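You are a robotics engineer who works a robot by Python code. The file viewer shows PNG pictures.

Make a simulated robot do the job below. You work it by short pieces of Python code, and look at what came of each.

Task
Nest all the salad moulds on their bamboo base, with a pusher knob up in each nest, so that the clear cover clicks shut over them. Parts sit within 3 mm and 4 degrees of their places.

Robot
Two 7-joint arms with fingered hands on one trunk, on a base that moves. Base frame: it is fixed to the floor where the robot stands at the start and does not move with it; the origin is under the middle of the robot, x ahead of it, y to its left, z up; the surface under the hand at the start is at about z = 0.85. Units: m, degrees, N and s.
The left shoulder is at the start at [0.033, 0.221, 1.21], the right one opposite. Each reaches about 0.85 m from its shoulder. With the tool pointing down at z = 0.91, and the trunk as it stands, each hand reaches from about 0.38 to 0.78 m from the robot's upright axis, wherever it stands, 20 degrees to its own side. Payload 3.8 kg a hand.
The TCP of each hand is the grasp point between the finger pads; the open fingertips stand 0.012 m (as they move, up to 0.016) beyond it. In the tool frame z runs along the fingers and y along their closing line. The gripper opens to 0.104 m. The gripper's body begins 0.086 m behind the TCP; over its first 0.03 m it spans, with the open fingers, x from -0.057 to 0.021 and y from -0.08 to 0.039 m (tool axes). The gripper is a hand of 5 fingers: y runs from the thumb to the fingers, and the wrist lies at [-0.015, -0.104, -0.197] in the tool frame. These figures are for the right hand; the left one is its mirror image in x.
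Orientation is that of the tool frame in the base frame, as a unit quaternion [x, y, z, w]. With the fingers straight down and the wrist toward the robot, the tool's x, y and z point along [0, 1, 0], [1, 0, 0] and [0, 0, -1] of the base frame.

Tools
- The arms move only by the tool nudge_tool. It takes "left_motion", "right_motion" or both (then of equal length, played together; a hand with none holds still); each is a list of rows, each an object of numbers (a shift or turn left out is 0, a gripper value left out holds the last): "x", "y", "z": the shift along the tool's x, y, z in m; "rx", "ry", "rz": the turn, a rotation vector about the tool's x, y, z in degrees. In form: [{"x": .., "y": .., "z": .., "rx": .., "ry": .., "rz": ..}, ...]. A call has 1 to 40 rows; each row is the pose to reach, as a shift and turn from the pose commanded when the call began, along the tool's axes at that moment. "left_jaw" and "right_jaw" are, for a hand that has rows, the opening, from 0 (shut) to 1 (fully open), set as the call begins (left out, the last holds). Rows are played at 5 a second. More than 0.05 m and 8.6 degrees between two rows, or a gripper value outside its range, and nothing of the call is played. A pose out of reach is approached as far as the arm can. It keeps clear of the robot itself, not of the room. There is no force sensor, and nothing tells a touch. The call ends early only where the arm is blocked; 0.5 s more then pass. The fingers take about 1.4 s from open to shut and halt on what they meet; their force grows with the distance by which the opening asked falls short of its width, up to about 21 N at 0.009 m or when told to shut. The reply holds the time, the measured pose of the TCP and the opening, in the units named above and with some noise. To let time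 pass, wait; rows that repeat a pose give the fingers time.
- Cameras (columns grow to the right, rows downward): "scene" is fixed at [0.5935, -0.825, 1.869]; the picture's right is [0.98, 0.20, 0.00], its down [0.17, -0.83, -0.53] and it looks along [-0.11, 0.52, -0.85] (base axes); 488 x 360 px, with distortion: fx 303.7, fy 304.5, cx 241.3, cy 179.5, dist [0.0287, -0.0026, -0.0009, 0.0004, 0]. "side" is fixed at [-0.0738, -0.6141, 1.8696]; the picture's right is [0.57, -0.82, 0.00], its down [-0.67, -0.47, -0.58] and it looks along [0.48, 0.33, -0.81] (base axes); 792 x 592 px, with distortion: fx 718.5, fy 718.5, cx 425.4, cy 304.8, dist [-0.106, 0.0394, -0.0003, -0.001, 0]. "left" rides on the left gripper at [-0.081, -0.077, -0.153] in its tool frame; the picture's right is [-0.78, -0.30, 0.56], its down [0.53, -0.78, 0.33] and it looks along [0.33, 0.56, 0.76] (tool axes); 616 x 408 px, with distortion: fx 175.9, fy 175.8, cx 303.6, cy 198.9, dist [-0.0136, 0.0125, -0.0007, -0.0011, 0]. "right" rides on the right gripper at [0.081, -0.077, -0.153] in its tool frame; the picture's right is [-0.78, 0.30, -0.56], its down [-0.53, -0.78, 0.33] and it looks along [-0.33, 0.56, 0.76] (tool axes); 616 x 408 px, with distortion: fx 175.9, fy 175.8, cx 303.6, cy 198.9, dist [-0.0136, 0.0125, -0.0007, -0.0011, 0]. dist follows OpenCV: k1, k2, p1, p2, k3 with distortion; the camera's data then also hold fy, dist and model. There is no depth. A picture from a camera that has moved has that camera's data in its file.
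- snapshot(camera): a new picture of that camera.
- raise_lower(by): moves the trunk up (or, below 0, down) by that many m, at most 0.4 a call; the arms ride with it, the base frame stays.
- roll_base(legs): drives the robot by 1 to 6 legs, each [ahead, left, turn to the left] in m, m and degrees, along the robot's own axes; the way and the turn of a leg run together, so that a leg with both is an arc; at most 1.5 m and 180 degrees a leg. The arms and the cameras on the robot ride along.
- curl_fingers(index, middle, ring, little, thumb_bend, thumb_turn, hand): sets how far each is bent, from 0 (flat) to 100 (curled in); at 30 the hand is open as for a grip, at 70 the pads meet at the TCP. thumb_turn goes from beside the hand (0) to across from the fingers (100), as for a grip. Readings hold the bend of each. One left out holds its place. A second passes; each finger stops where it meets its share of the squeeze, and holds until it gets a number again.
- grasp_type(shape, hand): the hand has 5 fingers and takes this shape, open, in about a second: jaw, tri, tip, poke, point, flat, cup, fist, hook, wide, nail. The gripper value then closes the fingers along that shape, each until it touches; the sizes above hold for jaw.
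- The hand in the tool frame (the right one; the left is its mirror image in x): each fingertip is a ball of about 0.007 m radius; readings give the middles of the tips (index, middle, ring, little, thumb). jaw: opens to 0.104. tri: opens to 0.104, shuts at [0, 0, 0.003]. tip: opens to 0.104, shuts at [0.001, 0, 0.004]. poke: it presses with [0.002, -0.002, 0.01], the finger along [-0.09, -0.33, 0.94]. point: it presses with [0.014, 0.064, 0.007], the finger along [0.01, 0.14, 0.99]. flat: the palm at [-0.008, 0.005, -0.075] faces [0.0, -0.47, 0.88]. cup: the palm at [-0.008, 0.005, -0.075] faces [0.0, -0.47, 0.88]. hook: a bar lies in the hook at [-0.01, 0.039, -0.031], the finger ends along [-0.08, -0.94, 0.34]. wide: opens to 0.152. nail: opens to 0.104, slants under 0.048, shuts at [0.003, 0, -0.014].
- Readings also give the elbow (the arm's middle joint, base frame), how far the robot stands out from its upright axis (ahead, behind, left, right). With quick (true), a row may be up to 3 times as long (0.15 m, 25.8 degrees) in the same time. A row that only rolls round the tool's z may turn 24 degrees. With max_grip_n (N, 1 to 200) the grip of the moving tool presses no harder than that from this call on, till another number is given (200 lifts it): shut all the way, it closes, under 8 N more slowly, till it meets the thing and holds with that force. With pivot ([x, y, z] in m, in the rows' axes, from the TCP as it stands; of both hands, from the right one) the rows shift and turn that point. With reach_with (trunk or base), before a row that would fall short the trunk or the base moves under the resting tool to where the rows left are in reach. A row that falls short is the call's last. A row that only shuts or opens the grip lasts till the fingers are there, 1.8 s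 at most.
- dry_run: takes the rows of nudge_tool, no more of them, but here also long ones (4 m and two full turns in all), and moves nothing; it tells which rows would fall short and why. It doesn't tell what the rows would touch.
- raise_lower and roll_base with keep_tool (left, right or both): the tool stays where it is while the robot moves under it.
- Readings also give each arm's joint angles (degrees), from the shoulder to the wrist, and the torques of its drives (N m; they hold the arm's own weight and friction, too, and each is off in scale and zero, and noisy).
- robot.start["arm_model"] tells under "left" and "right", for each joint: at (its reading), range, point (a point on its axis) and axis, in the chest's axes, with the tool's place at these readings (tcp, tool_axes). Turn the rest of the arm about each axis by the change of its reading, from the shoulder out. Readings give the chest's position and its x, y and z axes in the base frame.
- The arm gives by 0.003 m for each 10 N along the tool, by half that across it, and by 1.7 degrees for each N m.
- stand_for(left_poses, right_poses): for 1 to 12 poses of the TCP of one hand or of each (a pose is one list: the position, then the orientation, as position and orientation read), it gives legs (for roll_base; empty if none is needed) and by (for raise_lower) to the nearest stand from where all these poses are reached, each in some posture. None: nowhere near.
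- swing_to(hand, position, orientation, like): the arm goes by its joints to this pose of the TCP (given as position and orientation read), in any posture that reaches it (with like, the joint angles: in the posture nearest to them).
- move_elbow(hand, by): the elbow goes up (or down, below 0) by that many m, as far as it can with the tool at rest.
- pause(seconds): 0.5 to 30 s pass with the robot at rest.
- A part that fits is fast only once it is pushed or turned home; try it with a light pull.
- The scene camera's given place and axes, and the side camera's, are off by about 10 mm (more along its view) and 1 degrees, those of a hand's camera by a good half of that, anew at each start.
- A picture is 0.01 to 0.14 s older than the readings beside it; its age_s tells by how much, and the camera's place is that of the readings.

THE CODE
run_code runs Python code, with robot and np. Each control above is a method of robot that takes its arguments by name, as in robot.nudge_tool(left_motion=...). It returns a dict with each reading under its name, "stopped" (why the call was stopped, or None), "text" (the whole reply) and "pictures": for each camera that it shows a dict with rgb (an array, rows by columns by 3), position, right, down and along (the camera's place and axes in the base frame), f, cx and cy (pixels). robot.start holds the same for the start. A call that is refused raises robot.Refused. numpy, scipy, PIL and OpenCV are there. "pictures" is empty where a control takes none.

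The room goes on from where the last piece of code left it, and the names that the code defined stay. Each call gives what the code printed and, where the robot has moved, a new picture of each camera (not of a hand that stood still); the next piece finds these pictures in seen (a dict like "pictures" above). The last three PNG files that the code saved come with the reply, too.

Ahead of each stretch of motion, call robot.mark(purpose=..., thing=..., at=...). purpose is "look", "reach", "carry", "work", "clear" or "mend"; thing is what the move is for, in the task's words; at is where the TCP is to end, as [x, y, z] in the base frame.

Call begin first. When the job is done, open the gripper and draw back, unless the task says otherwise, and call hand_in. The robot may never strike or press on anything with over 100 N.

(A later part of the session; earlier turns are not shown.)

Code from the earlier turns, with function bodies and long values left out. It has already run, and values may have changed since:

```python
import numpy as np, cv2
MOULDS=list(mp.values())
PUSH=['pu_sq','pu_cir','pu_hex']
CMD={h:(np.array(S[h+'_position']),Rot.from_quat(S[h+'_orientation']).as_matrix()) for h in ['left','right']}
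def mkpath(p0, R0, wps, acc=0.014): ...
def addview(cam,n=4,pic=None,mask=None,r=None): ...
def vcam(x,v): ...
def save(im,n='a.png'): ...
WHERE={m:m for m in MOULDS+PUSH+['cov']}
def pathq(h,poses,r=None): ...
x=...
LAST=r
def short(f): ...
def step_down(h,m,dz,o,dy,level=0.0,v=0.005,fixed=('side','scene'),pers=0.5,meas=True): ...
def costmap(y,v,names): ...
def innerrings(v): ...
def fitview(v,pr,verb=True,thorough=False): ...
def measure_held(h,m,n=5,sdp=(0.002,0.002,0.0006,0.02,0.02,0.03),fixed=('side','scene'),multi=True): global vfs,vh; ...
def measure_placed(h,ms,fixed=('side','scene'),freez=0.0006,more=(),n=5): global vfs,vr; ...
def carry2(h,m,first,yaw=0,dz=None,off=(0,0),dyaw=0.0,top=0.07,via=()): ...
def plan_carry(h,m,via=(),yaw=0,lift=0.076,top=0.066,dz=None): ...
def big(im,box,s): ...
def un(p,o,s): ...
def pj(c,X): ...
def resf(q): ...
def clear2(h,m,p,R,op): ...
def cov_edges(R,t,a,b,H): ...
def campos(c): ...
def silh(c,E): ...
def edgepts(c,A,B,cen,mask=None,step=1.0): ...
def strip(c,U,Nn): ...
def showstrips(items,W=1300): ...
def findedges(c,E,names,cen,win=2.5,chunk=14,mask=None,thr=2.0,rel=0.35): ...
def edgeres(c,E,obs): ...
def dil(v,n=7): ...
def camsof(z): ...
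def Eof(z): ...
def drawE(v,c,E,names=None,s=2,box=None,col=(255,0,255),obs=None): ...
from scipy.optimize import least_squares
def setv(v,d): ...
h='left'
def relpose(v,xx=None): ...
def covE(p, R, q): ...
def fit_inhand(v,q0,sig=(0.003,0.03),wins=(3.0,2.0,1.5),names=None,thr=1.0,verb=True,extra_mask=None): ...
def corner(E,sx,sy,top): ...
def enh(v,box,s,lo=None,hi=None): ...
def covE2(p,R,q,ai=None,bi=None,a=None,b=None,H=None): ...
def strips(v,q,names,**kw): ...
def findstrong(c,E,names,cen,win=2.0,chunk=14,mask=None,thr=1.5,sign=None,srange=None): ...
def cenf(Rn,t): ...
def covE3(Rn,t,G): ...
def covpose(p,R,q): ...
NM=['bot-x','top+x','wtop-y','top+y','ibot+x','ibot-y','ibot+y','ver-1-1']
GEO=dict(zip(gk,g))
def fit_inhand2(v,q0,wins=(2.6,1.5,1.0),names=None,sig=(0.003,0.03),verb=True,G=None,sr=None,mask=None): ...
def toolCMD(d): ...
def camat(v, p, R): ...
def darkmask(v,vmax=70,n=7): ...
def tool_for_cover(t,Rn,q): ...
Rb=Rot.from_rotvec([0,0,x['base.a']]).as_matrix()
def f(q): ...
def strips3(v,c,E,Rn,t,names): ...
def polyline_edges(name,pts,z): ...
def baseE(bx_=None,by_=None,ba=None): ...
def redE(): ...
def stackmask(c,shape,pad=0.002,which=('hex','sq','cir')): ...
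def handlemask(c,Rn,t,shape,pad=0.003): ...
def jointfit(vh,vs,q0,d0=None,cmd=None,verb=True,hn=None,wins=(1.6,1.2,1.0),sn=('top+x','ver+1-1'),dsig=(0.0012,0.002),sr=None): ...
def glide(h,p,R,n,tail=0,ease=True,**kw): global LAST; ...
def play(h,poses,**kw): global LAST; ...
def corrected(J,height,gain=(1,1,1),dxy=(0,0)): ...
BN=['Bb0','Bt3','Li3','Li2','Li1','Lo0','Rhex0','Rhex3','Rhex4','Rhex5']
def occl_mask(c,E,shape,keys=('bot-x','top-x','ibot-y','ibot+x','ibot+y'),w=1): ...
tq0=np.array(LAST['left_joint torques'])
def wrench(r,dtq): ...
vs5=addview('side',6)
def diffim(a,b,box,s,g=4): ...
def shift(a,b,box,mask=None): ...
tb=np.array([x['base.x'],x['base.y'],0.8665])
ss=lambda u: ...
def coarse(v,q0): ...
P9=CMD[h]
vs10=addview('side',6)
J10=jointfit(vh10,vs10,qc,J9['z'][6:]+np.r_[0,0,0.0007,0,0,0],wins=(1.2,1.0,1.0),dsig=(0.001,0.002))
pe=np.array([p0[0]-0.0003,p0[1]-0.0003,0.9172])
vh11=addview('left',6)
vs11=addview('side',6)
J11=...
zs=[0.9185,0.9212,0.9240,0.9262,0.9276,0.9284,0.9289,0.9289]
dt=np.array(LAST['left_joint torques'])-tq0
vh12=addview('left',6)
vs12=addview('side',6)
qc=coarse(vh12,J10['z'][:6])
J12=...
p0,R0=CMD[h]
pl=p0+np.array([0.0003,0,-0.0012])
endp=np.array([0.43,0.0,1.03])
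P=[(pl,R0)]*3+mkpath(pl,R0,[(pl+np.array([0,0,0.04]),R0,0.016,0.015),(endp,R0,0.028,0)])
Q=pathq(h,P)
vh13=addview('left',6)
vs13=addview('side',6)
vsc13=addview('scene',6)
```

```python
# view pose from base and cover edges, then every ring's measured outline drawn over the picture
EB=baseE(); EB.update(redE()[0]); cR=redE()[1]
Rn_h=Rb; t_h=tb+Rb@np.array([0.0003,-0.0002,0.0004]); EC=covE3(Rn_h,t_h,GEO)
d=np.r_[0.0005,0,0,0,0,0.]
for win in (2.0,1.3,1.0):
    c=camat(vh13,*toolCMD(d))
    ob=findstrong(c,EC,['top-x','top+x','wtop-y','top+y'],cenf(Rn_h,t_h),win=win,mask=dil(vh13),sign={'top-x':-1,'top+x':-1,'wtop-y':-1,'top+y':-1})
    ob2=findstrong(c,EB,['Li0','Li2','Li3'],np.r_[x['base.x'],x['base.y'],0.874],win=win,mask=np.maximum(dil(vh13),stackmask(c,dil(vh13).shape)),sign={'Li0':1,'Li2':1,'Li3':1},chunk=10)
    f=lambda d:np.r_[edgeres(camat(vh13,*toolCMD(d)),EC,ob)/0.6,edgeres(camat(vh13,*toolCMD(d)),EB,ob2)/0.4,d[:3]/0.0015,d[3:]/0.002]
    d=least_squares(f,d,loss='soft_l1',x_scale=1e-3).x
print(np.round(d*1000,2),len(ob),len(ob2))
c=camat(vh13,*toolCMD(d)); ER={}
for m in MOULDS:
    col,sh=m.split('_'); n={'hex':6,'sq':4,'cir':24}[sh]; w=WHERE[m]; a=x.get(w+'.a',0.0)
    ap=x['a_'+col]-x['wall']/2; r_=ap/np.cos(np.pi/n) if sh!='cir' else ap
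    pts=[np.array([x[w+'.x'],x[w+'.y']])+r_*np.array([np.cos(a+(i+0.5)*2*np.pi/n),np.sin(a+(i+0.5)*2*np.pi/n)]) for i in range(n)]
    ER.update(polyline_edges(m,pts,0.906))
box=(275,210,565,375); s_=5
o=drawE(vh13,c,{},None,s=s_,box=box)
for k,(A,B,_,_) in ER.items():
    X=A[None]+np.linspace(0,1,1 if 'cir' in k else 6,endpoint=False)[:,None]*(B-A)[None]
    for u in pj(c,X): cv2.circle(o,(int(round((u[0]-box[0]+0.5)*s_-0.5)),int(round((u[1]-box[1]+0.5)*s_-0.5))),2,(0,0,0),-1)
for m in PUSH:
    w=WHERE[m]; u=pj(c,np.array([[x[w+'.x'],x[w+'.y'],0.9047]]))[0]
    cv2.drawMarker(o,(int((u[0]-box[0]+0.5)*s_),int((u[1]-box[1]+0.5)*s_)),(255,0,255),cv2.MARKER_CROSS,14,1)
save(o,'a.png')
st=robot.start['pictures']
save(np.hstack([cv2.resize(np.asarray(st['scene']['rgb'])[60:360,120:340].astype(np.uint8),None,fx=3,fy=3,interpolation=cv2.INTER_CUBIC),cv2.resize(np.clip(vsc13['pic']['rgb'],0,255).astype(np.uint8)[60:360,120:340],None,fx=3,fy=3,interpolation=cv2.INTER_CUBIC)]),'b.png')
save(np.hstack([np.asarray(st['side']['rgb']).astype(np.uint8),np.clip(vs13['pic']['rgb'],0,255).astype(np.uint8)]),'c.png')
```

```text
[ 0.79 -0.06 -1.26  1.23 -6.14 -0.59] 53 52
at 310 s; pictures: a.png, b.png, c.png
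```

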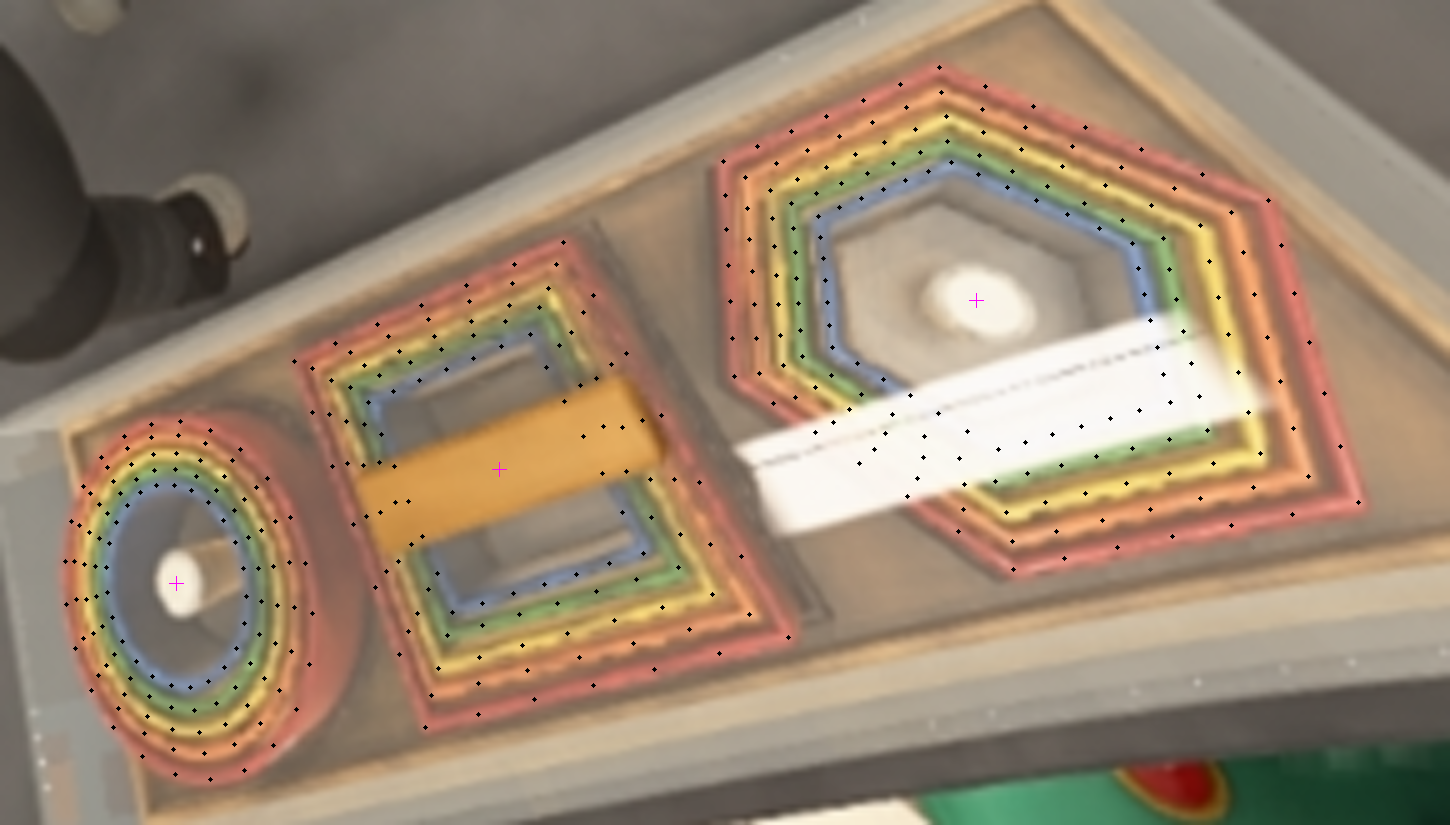

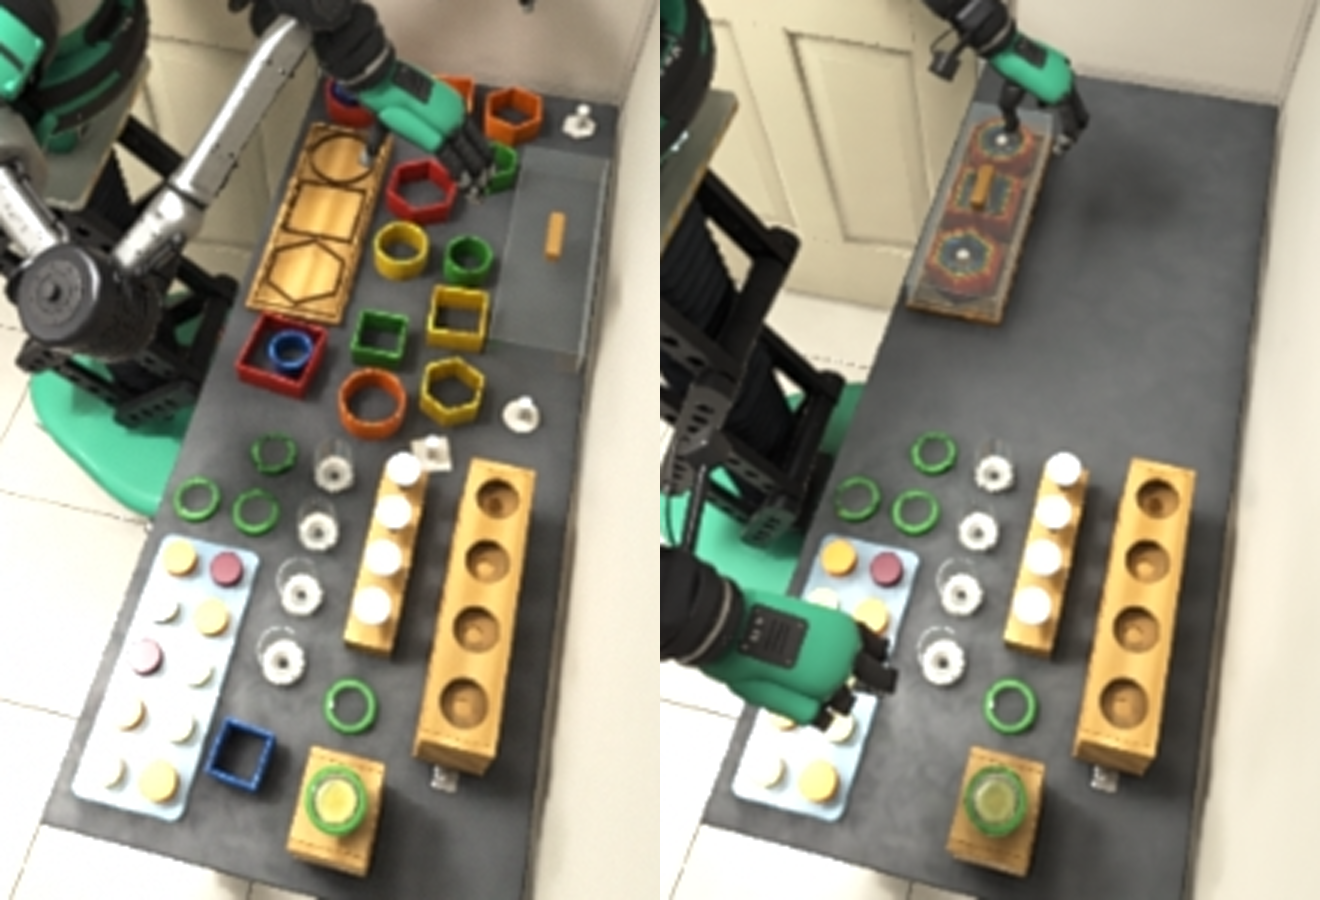

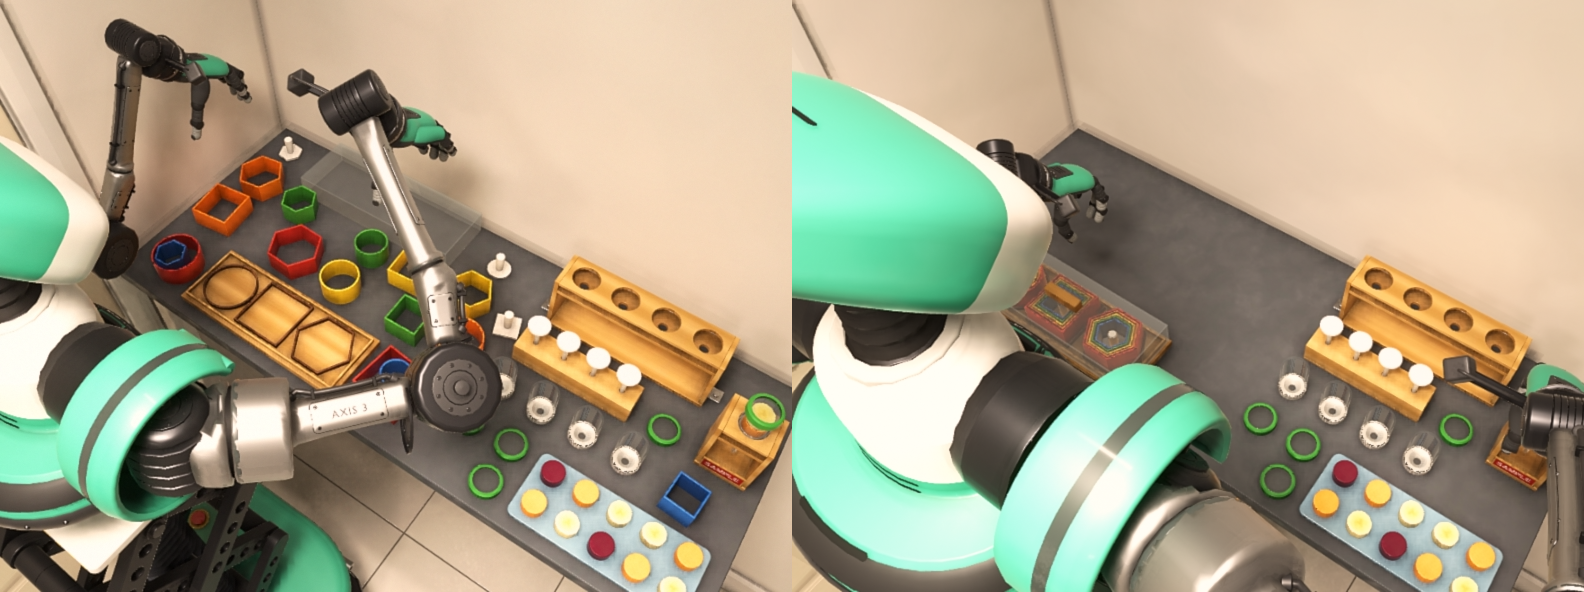

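Request:
hand_in()

```text
Handed in.
```

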